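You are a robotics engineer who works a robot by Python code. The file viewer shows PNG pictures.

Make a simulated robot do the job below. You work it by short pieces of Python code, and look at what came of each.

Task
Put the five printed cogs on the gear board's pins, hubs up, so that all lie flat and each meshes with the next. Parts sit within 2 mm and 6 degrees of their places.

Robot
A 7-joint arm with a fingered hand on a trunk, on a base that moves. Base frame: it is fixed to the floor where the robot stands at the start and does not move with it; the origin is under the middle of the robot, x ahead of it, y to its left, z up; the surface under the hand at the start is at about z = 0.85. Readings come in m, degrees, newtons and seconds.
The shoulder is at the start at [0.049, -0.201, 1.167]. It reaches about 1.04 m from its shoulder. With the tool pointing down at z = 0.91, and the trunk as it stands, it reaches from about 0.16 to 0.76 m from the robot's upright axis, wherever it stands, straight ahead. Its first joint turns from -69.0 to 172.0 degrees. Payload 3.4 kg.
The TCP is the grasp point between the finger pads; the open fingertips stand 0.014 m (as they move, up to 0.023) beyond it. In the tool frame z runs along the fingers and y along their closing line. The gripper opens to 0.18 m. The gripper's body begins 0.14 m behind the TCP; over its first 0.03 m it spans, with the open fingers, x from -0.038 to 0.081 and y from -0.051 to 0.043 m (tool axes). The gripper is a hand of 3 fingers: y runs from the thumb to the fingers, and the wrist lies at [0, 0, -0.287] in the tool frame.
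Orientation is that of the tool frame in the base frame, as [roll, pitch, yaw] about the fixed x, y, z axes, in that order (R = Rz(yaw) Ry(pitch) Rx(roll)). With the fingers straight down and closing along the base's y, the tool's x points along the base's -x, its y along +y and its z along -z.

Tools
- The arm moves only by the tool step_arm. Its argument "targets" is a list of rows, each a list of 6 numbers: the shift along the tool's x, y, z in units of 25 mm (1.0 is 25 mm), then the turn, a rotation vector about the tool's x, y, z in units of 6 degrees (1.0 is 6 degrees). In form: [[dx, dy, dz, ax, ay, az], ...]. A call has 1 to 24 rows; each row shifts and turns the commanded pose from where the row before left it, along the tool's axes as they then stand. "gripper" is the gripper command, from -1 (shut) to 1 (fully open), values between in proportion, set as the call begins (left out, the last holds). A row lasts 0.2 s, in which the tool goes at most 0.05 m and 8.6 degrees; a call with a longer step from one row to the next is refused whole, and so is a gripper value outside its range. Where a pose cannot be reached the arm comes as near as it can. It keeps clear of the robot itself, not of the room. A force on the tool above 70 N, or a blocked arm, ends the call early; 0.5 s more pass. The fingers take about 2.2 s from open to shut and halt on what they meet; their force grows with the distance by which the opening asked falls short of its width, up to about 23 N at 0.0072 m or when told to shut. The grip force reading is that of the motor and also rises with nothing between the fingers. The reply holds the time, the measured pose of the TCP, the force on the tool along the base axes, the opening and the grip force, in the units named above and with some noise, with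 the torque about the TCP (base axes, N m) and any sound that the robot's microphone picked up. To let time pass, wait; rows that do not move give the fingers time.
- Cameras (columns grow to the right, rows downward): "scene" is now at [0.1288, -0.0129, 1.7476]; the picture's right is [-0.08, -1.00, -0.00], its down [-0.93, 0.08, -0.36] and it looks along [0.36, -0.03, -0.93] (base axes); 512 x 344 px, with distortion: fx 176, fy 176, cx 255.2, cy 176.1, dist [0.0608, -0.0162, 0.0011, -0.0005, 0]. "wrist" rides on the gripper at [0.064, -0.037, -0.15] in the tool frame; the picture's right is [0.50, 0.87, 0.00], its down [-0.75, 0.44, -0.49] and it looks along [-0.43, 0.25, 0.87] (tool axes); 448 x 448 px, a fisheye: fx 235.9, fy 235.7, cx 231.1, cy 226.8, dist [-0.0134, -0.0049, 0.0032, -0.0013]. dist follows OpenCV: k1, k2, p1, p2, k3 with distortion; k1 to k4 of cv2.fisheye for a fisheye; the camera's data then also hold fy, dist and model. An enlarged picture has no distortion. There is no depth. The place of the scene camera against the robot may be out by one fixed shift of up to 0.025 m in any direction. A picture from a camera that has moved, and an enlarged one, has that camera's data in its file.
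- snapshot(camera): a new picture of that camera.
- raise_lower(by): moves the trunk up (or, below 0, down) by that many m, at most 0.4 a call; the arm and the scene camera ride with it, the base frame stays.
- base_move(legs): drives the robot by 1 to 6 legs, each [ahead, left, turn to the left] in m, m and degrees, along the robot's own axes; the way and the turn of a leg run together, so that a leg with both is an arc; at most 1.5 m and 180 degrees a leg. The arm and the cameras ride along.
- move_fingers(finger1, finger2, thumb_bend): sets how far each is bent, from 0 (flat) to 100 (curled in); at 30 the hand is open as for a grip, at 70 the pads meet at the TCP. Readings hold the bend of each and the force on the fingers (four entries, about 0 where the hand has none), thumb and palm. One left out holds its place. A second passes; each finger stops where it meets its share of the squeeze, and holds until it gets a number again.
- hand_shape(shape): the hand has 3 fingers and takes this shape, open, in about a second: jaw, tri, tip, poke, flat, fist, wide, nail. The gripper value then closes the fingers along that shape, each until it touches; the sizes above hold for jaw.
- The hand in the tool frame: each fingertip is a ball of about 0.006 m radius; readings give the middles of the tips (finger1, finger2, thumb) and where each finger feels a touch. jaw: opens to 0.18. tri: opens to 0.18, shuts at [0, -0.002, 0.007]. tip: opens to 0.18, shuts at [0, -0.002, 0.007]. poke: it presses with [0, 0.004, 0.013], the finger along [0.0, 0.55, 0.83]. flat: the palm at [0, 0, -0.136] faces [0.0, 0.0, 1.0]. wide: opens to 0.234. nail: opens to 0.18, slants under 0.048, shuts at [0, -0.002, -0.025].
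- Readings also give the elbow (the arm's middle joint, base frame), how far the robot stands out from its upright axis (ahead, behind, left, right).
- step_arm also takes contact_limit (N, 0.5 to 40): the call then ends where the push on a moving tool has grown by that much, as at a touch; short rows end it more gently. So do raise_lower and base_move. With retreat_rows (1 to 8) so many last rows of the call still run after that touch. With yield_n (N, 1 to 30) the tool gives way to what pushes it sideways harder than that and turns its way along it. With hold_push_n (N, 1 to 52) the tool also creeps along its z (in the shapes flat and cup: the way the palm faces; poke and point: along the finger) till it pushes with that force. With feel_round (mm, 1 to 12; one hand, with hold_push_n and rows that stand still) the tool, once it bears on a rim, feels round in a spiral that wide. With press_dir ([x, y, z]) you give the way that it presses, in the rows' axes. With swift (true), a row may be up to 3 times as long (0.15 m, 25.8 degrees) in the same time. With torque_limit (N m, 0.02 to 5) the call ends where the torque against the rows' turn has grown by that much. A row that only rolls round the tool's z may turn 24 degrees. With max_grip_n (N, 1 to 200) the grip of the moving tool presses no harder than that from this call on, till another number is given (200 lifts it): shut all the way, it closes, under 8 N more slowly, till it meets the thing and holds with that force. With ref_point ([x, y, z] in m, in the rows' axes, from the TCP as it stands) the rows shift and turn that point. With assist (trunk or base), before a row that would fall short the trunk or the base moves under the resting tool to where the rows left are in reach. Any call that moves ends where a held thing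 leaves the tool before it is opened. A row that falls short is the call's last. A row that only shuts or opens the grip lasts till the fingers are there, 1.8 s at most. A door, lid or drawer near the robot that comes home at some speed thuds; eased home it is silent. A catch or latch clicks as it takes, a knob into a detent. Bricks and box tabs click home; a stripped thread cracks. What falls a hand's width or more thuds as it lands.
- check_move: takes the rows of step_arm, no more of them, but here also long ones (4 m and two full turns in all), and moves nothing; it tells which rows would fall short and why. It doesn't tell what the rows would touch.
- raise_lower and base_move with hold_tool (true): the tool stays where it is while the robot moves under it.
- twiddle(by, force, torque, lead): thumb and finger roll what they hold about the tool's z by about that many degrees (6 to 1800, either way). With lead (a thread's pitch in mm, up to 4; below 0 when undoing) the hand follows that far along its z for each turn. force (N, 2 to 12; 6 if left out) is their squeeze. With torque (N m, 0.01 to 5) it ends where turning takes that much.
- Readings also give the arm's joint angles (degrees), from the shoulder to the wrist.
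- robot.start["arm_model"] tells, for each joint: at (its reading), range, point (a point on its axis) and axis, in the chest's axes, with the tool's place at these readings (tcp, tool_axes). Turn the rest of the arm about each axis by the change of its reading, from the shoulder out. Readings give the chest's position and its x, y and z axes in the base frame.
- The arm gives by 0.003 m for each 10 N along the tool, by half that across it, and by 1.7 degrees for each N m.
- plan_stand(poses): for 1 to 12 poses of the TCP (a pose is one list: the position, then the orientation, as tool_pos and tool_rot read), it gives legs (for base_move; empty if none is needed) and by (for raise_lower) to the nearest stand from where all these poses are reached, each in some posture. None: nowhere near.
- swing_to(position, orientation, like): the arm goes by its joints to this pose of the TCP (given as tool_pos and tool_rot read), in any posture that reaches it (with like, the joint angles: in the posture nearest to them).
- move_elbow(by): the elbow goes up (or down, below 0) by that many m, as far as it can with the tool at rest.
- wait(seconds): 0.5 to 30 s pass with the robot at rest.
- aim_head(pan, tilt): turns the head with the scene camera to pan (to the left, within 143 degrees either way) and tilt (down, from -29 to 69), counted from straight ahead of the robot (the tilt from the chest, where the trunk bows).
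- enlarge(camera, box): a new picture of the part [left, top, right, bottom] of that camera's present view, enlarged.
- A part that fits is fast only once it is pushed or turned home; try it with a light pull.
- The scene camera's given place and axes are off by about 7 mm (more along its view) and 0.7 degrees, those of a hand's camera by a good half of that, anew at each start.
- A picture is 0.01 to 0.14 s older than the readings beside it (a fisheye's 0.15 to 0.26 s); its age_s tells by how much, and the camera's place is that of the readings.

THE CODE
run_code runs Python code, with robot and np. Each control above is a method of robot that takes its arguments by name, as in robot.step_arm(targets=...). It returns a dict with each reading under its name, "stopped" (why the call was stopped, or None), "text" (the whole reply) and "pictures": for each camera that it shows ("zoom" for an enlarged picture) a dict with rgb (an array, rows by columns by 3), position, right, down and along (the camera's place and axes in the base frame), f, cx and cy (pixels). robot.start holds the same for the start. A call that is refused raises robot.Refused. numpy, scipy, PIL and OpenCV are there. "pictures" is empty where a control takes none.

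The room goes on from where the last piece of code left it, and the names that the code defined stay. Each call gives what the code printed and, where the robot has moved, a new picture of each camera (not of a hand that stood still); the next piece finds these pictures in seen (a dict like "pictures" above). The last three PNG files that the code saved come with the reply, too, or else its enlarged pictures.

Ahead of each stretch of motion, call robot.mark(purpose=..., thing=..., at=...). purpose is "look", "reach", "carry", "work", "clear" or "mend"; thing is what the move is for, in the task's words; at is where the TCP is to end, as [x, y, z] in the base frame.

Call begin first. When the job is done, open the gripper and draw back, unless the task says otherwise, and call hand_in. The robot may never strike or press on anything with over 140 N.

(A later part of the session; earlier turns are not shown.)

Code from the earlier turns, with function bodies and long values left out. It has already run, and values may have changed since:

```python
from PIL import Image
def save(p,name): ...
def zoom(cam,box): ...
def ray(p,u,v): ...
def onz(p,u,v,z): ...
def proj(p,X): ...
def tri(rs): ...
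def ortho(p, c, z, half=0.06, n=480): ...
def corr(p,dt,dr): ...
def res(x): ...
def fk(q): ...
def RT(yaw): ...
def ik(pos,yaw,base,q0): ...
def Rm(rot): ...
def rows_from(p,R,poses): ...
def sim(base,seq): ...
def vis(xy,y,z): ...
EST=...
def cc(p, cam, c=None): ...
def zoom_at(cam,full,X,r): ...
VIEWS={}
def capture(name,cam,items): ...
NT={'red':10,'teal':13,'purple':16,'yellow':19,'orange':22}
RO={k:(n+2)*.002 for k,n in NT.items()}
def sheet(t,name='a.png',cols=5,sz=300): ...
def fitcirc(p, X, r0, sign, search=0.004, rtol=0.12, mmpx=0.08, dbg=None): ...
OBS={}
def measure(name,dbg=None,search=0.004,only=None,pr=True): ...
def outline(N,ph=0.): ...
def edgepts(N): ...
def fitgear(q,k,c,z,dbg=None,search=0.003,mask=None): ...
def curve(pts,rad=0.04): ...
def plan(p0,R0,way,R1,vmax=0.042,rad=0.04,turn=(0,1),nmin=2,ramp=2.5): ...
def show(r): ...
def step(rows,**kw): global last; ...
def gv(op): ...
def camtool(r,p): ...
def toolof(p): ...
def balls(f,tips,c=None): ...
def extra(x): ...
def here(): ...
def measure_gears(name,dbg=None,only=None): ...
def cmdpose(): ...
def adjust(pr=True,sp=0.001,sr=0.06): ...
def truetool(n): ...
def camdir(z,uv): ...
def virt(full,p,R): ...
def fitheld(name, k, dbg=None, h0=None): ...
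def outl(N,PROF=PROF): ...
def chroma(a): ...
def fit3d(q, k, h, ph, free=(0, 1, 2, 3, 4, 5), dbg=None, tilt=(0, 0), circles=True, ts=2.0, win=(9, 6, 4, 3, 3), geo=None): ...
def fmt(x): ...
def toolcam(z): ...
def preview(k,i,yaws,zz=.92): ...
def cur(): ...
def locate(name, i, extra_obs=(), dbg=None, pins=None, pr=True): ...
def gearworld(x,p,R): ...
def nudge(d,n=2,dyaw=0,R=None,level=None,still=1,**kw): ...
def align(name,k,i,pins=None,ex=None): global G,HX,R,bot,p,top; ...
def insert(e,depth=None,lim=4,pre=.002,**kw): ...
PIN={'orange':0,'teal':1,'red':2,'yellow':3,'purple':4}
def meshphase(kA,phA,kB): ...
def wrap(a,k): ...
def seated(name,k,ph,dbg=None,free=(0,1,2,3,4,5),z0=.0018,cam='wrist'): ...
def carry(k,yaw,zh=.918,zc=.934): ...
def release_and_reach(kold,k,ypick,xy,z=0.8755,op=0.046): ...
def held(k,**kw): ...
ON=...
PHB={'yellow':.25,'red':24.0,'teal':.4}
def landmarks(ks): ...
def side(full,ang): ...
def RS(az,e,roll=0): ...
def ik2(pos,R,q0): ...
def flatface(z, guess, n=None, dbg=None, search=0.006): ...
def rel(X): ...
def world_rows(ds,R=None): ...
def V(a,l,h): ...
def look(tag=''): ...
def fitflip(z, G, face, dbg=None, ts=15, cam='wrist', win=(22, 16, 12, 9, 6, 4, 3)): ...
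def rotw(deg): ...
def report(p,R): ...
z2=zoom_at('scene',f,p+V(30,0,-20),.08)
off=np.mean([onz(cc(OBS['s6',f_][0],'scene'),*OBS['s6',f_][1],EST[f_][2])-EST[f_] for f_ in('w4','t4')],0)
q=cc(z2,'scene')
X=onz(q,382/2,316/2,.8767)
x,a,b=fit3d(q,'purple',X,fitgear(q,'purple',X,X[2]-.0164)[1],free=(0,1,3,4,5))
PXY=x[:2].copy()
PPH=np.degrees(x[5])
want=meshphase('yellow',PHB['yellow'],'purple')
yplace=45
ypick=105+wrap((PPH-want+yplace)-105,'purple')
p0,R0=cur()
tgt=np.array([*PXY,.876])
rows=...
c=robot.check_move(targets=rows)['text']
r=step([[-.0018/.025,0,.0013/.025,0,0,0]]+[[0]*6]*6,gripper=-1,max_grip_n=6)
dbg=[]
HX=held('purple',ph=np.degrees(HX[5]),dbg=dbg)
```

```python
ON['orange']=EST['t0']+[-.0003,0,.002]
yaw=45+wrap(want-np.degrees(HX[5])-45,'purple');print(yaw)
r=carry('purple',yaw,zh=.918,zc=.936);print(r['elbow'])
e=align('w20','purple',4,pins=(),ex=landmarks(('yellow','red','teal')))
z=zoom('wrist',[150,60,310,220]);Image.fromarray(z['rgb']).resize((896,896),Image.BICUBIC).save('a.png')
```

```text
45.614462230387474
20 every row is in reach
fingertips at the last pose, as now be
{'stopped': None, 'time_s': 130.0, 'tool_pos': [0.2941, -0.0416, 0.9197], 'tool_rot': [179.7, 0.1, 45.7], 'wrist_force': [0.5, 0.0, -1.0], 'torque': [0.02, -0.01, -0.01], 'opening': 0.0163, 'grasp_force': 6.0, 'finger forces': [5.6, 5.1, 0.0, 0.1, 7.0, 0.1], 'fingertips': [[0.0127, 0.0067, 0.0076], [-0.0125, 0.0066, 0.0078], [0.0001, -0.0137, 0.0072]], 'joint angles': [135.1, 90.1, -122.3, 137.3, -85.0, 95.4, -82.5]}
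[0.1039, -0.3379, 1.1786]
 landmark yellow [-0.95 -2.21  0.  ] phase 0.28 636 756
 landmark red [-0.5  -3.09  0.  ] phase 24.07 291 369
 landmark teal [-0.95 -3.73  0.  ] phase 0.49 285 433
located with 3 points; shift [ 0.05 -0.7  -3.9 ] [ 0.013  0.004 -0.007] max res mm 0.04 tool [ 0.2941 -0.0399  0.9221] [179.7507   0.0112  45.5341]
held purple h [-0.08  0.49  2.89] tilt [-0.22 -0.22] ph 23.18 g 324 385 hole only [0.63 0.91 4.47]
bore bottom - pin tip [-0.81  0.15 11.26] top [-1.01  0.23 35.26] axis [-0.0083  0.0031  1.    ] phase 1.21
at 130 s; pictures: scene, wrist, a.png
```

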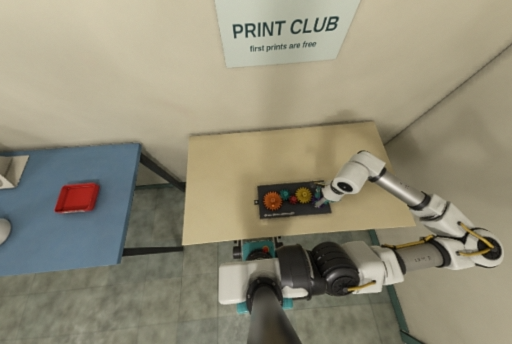

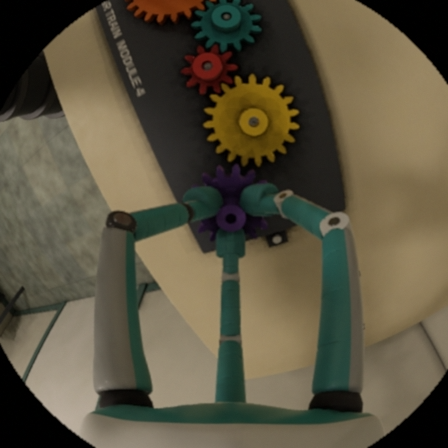

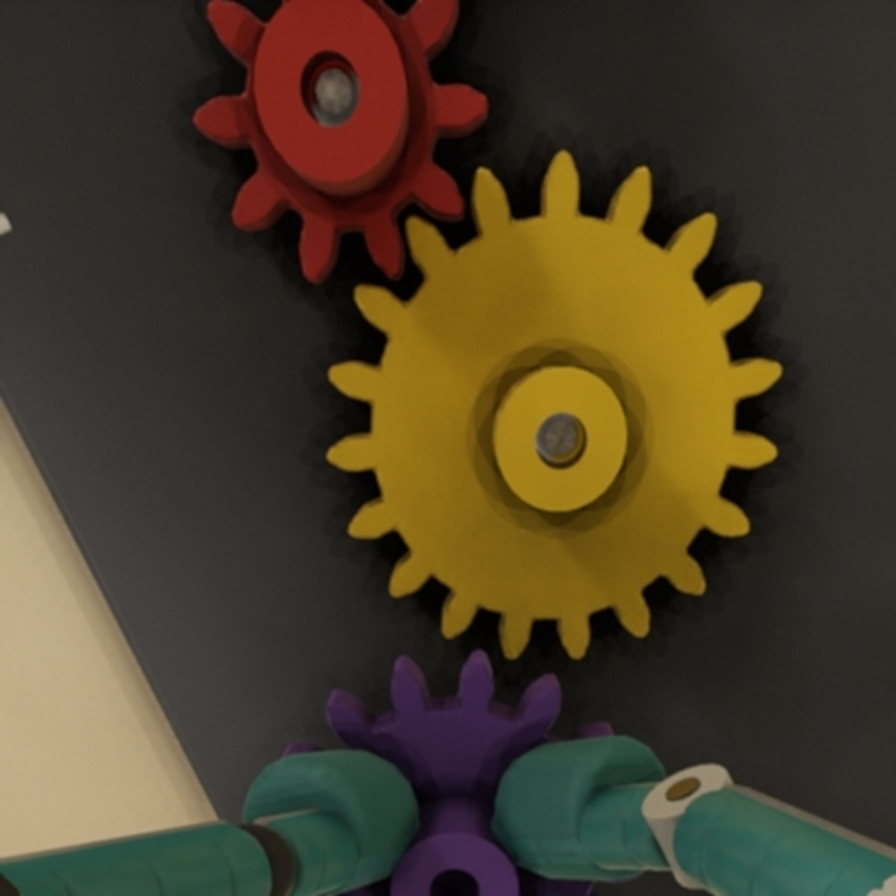

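```python
nudge([.0007,-.0001,-.008],3,dyaw=-1.7)
e=align('w21','purple',4,pins=(),ex=landmarks(('yellow','red','teal')))
```

```text
{'stopped': None, 'time_s': 131.2, 'tool_pos': [0.294, -0.0415, 0.911], 'tool_rot': [180.0, 0.0, 44.0], 'wrist_force': [-0.7, 0.4, -0.1], 'torque': [0.0, -0.01, 0.01], 'opening': 0.017, 'grasp_force': 6.1, 'finger forces': [5.2, 5.4, 0.0, 0.1, 7.3, 0.0], 'fingertips': [[0.0127, 0.0067, 0.0076], [-0.0132, 0.0055, 0.0072], [0.0001, -0.015, 0.0069]], 'joint angles': [133.9, 90.2, -122.9, 137.2, -86.2, 94.2, -81.2]}
 landmark yellow [ 0.17 -1.58  0.  ] phase 0.24 577 733
 landmark red [ 0.42 -1.88  0.  ] phase 24.48 266 346
 landmark teal [ 0.33 -2.1   0.  ] phase 0.28 304 376
located with 3 points; shift [-0.75 -0.82 -1.6 ] [ 0.004  0.016 -0.036] max res mm 0.07 tool [ 0.2944 -0.0403  0.9117] [179.9231   0.0572  44.0987]
held purple h [0.15 0.59 3.25] tilt [-0.    0.16] ph 23.15 g 322 386 hole only [0.93 1.05 5.  ]
bore bottom - pin tip [-0.64 -0.01  1.2 ] top [-0.6   0.08 25.2 ] axis [0.0017 0.0037 1.    ] phase 22.25
at 131 s; pictures: scene, wrist
```

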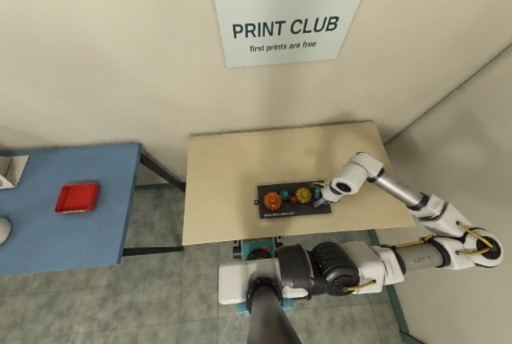

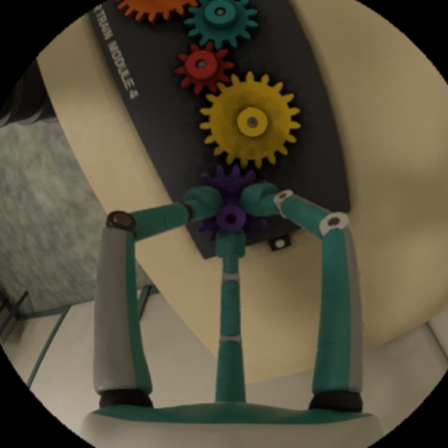

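```python
r=insert(np.array([-.0005,0,e[2]]),pre=.0008)
e=align('w22','purple',4,pins=(),ex=landmarks(('yellow','red','teal')))
z=zoom('wrist',[175,115,305,245]);Image.fromarray(z['rgb']).resize((896,896),Image.BICUBIC).save('a.png')
```

```text
{'stopped': "stopped in row 10: the force on the tool changed by as much as was asked; the commanded pose now lies on the row's line, as far along as the tool got", 'time_s': 133.9, 'tool_pos': [0.2957, -0.041, 0.8869], 'tool_rot': [180.0, 0.0, 44.1], 'wrist_force': [1.4, -1.9, 1.1], 'torque': [0.01, -0.01, -0.04], 'opening': 0.0175, 'grasp_force': 5.9, 'finger forces': [6.2, 5.8, 0.1, 0.0, 6.5, 0.0], 'fingertips': [[0.0127, 0.0067, 0.0076], [-0.0133, 0.0069, 0.007], [0.0002, -0.0136, 0.0072]], 'joint angles': [130.8, 90.3, -124.2, 137.4, -89.6, 91.2, -81.2]}
 landmark yellow [-0.81 -3.    0.  ] phase 0.59 414 569
 landmark red [-0.85 -2.85  0.  ] phase 24.9 249 338
located with 2 points; shift [-0.01 -2.82 -1.16] [ 0.011  0.002 -0.004] max res mm 0.01 tool [ 0.2949 -0.0395  0.8878] [179.8518   0.0823  44.1096]
held purple h [-0.45  0.02  3.84] tilt [ 0.05 -0.09] ph 21.44 g 303 369 hole only [0.41 0.53 5.64]
bore bottom - pin tip [ -0.18   0.02 -22.11] top [-0.21  0.04  1.89] axis [-0.0013  0.001   1.    ] phase 20.55
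at 134 s; pictures: scene, wrist, b.png, a.png
```

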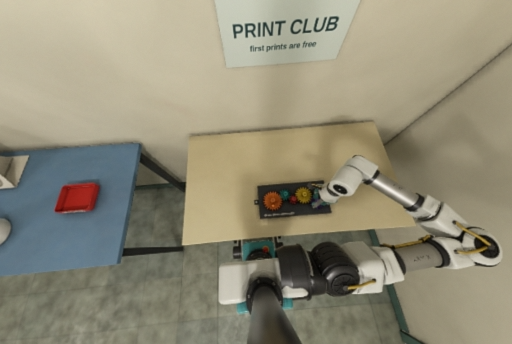

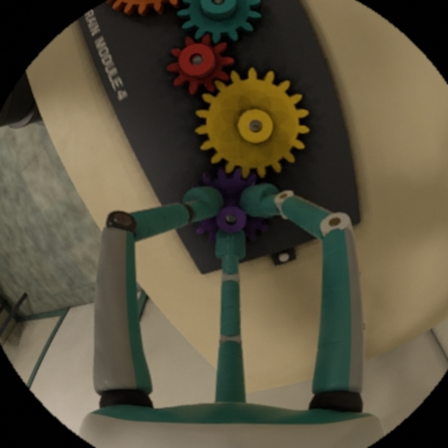

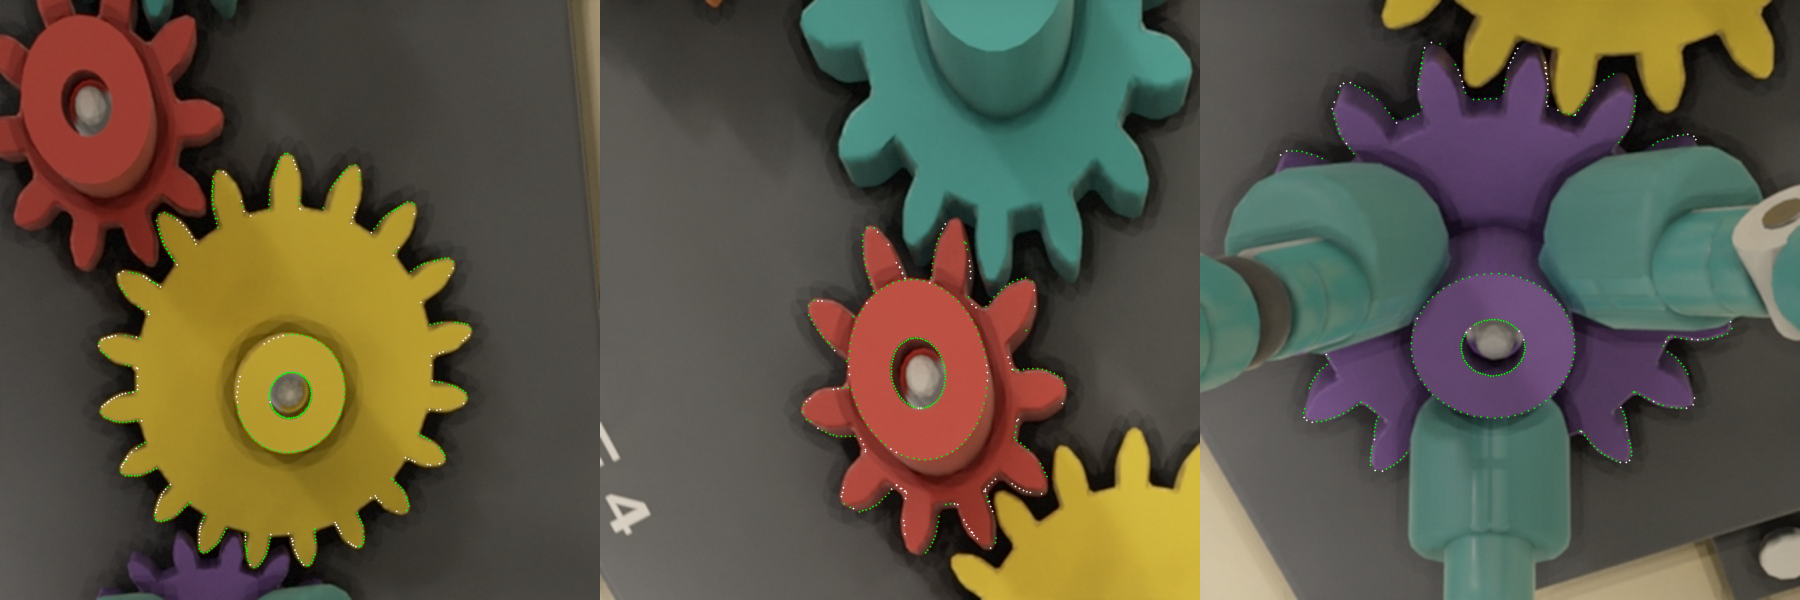

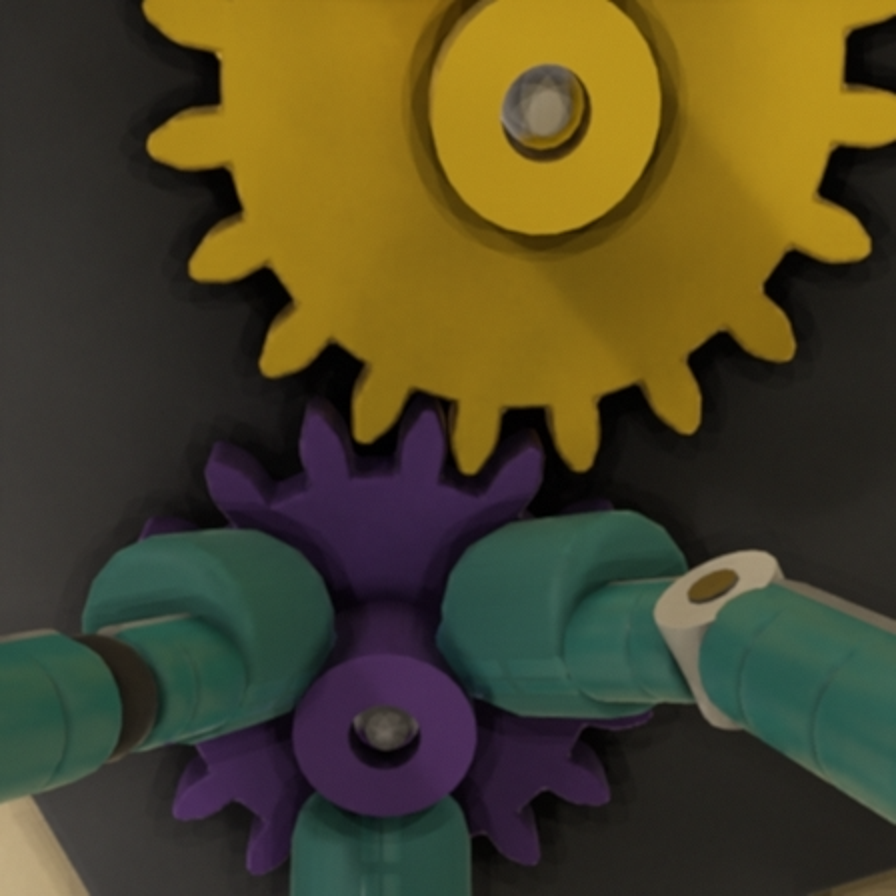

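```python
p0,R0=cur();tgt=np.array([0.37,-0.10,1.02])
rows=plan(p0,R0,[[*p0[:2],.98],tgt],R0,rad=.05,vmax=.03,ramp=3)
c=robot.check_move(targets=rows)['text'];print(len(rows),c[:40]);assert c.startswith('every row')
robot.mark(purpose='clear',thing='purple cog',at=tgt.tolist())
step([[0]*6]+rows[:3],gripper=gv(.046))
r=step(rows[3:],gripper=1)
v=capture('s7','scene',[]);v=capture('w23','wrist',[])
PHB['purple']=20.5;dbg=[];F={}
for k in ('orange','teal','red','yellow','purple'): F[k]=seated('s7',k,PHB[k],dbg,cam='scene',free=(0,1,3,4,5))
ks=['orange','teal','red','yellow','purple']
for a,b in zip(ks,ks[1:]): print(a,b,'centre distance',round(np.linalg.norm((F[a]-F[b])[:2])*1e3,2),'pitch sum',2*(NT[a]+NT[b]),'phase off mid-gap',round(wrap(np.degrees(F[b][5])-meshphase(a,np.degrees(F[a][5]),b),b),2))
f=robot.snapshot(camera='scene')['pictures']['scene'];z2=zoom_at('scene',f,[.31,.075,.875],.14);z2=zoom('scene',[252,178,338,222]);Image.fromarray(z2['rgb']).resize((1280,865),Image.BICUBIC).save('a.png')
```

```text
10 every row is in reach
fingertips at the 
{'stopped': None, 'time_s': 136.8, 'tool_pos': [0.2945, -0.0424, 0.9283], 'tool_rot': [180.0, 0.0, 44.0], 'wrist_force': [0.3, 0.2, 0.1], 'torque': [0.0, -0.03, 0.02], 'opening': 0.0458, 'grasp_force': 0.1, 'finger forces': [0.0, 0.0, 0.1, 0.0, 0.0, 0.0], 'fingertips': [[0.0257, 0.0132, 0.0065], [-0.0263, 0.0155, 0.0064], [-0.0001, -0.0296, 0.0069]], 'joint angles': [133.2, 90.0, -119.0, 136.9, -83.8, 96.3, -81.2]}
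{'stopped': None, 'time_s': 138.9, 'tool_pos': [0.368, -0.0986, 1.0205], 'tool_rot': [180.0, 0.0, 44.1], 'wrist_force': [-0.4, 0.7, 0.6], 'torque': [-0.03, 0.01, 0.0], 'opening': 0.1789, 'grasp_force': 0.0, 'finger forces': [0.0, 0.1, 0.0, 0.0, 0.0, 0.0], 'fingertips': [[0.083, 0.0479, 0.007], [-0.083, 0.0477, 0.0076], [0.0004, -0.0961, 0.0068]], 'joint angles': [135.7, 85.8, -109.6, 118.0, -77.8, 107.0, -94.9]}
on pin orange off [ 0.14 -0.34  1.8 ] tilt [ 0.2  -0.16] phase 13.91 617 727
on pin teal off [-0.15 -0.52  1.8 ] tilt [ 0.05 -0.31] phase 0.47 363 430
on pin red off [-0.19 -0.48  1.8 ] tilt [-0.26  0.37] phase 23.68 290 331
on pin yellow off [-0.07 -0.69  1.8 ] tilt [-0.05 -0.34] phase 0.3 462 541
on pin purple off [ 0.05 -0.03  1.8 ] tilt [0.13 0.07] phase 20.45 430 507
orange teal centre distance 70.45 pitch sum 70 phase off mid-gap -1.97
teal red centre distance 46.46 pitch sum 46 phase off mid-gap -0.33
red yellow centre distance 58.71 pitch sum 58 phase off mid-gap 0.29
yellow purple centre distance 69.83 pitch sum 70 phase off mid-gap -1.56
at 139 s; pictures: scene, wrist, a.png
```

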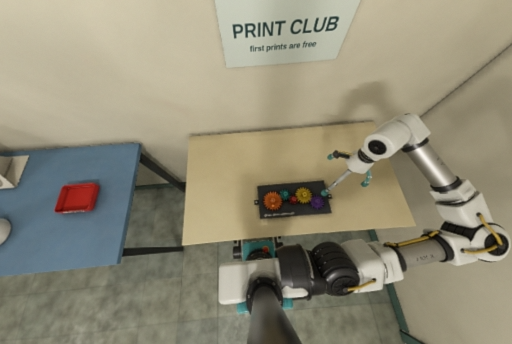

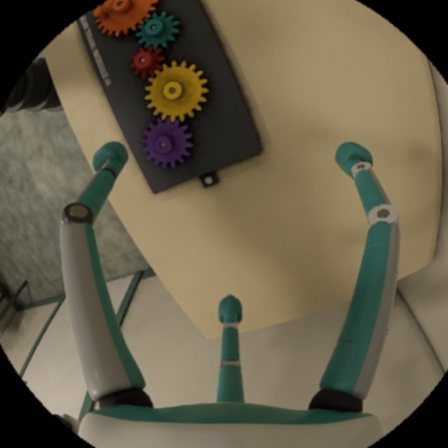

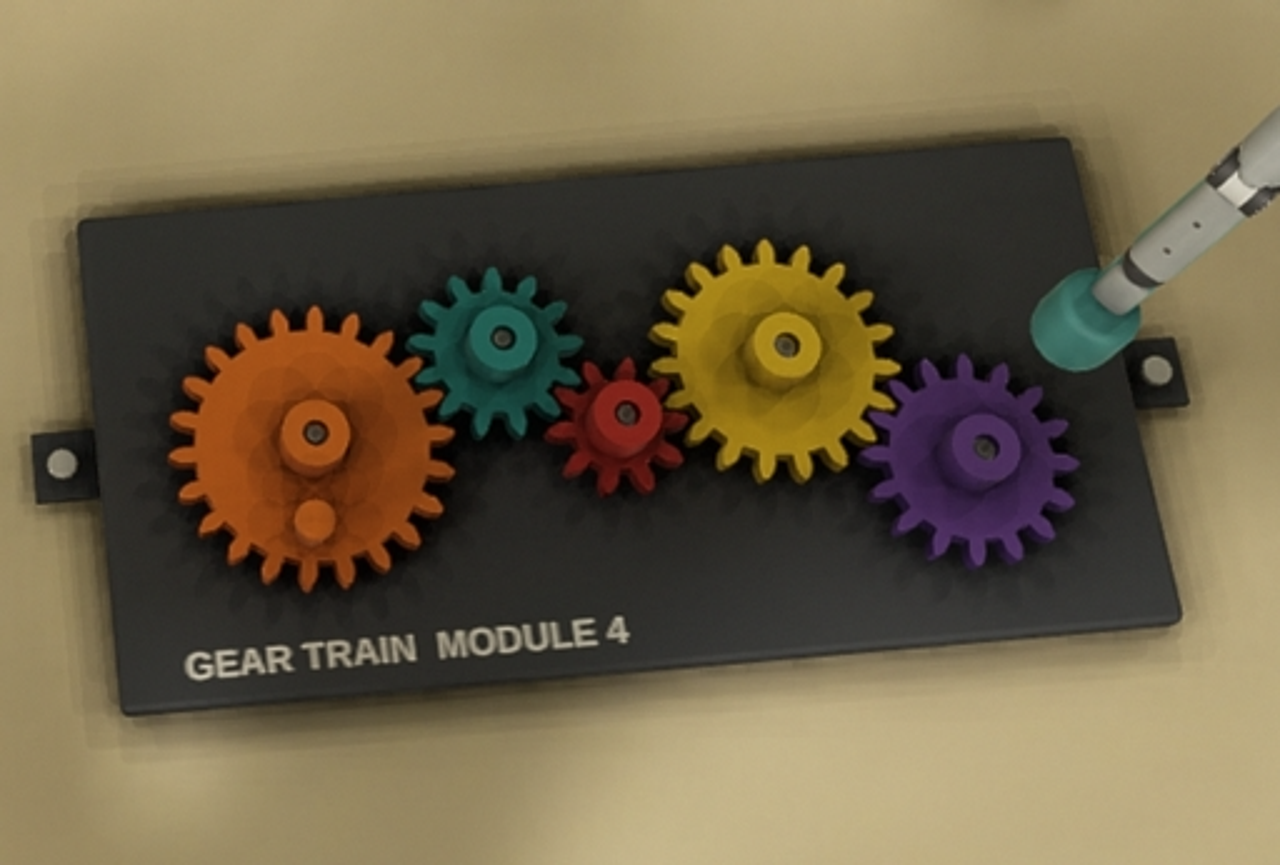

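```python
full=VIEWS['w23']['full'];t=[]
for k in ks:
    X=EST[f't{PIN[k]}']+[0,0,.0018];z=zoom_at('wrist',full,X-[0,0,.012],RO[k]+.01)
    if z is None: print(k,'out of view');continue
    q=cc(z,'wrist');h=fitgear(q,k,X,X[2]-.0164,search=.004)[0];h[2]=X[2]
    x,a,b=fit3d(q,k,h,np.degrees(F[k][5]),free=(0,1,5),win=(12,9,6,4,3),dbg=t)
    o2=cc(VIEWS['s7']['full'],'scene')['position'];un=lambda d:d/np.linalg.norm(d)
    Y,er=tri([(q['position'],un(x[:3]-q['position'])),(o2,un(F[k][:3]-o2))]);print(k,np.round((Y-EST[f't{PIN[k]}'])*1e3,2),er,a,b)
z=zoom('wrist',[85,0,235,180]);Image.fromarray(z['rgb']).resize((1000,1000),Image.BICUBIC).save('a.png')
```

```text
orange [ 0.02 -0.62  1.01] [0.37, 0.37] 474 520
teal [-0.05 -0.9   0.53] [0.31, 0.31] 327 408
red [-0.23 -1.13  0.45] [0.53, 0.53] 218 296
yellow [-0.02 -1.69  0.04] [0.69, 0.69] 372 510
purple [-0.08 -1.39  0.73] [1.04, 1.04] 339 462
at 139 s; pictures: a.png
```

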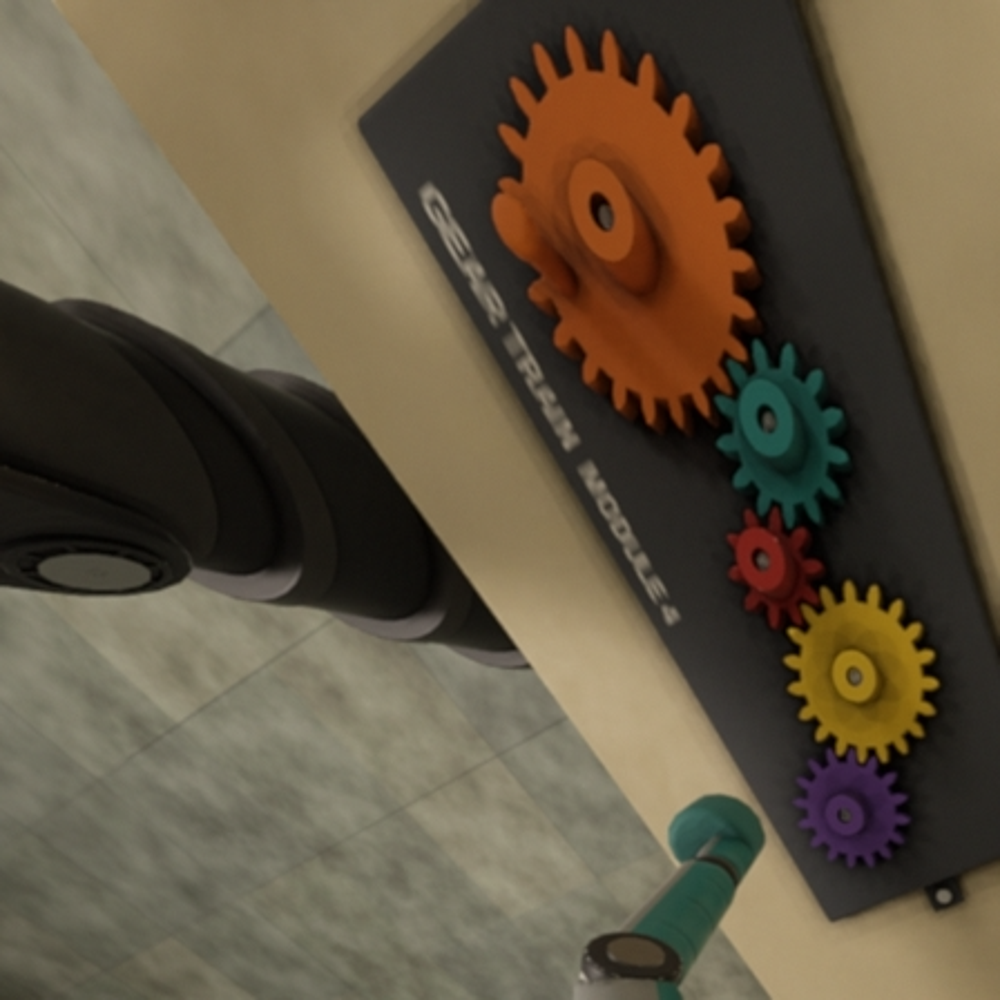

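Request:
hand_in()

```text
Handed in.
```

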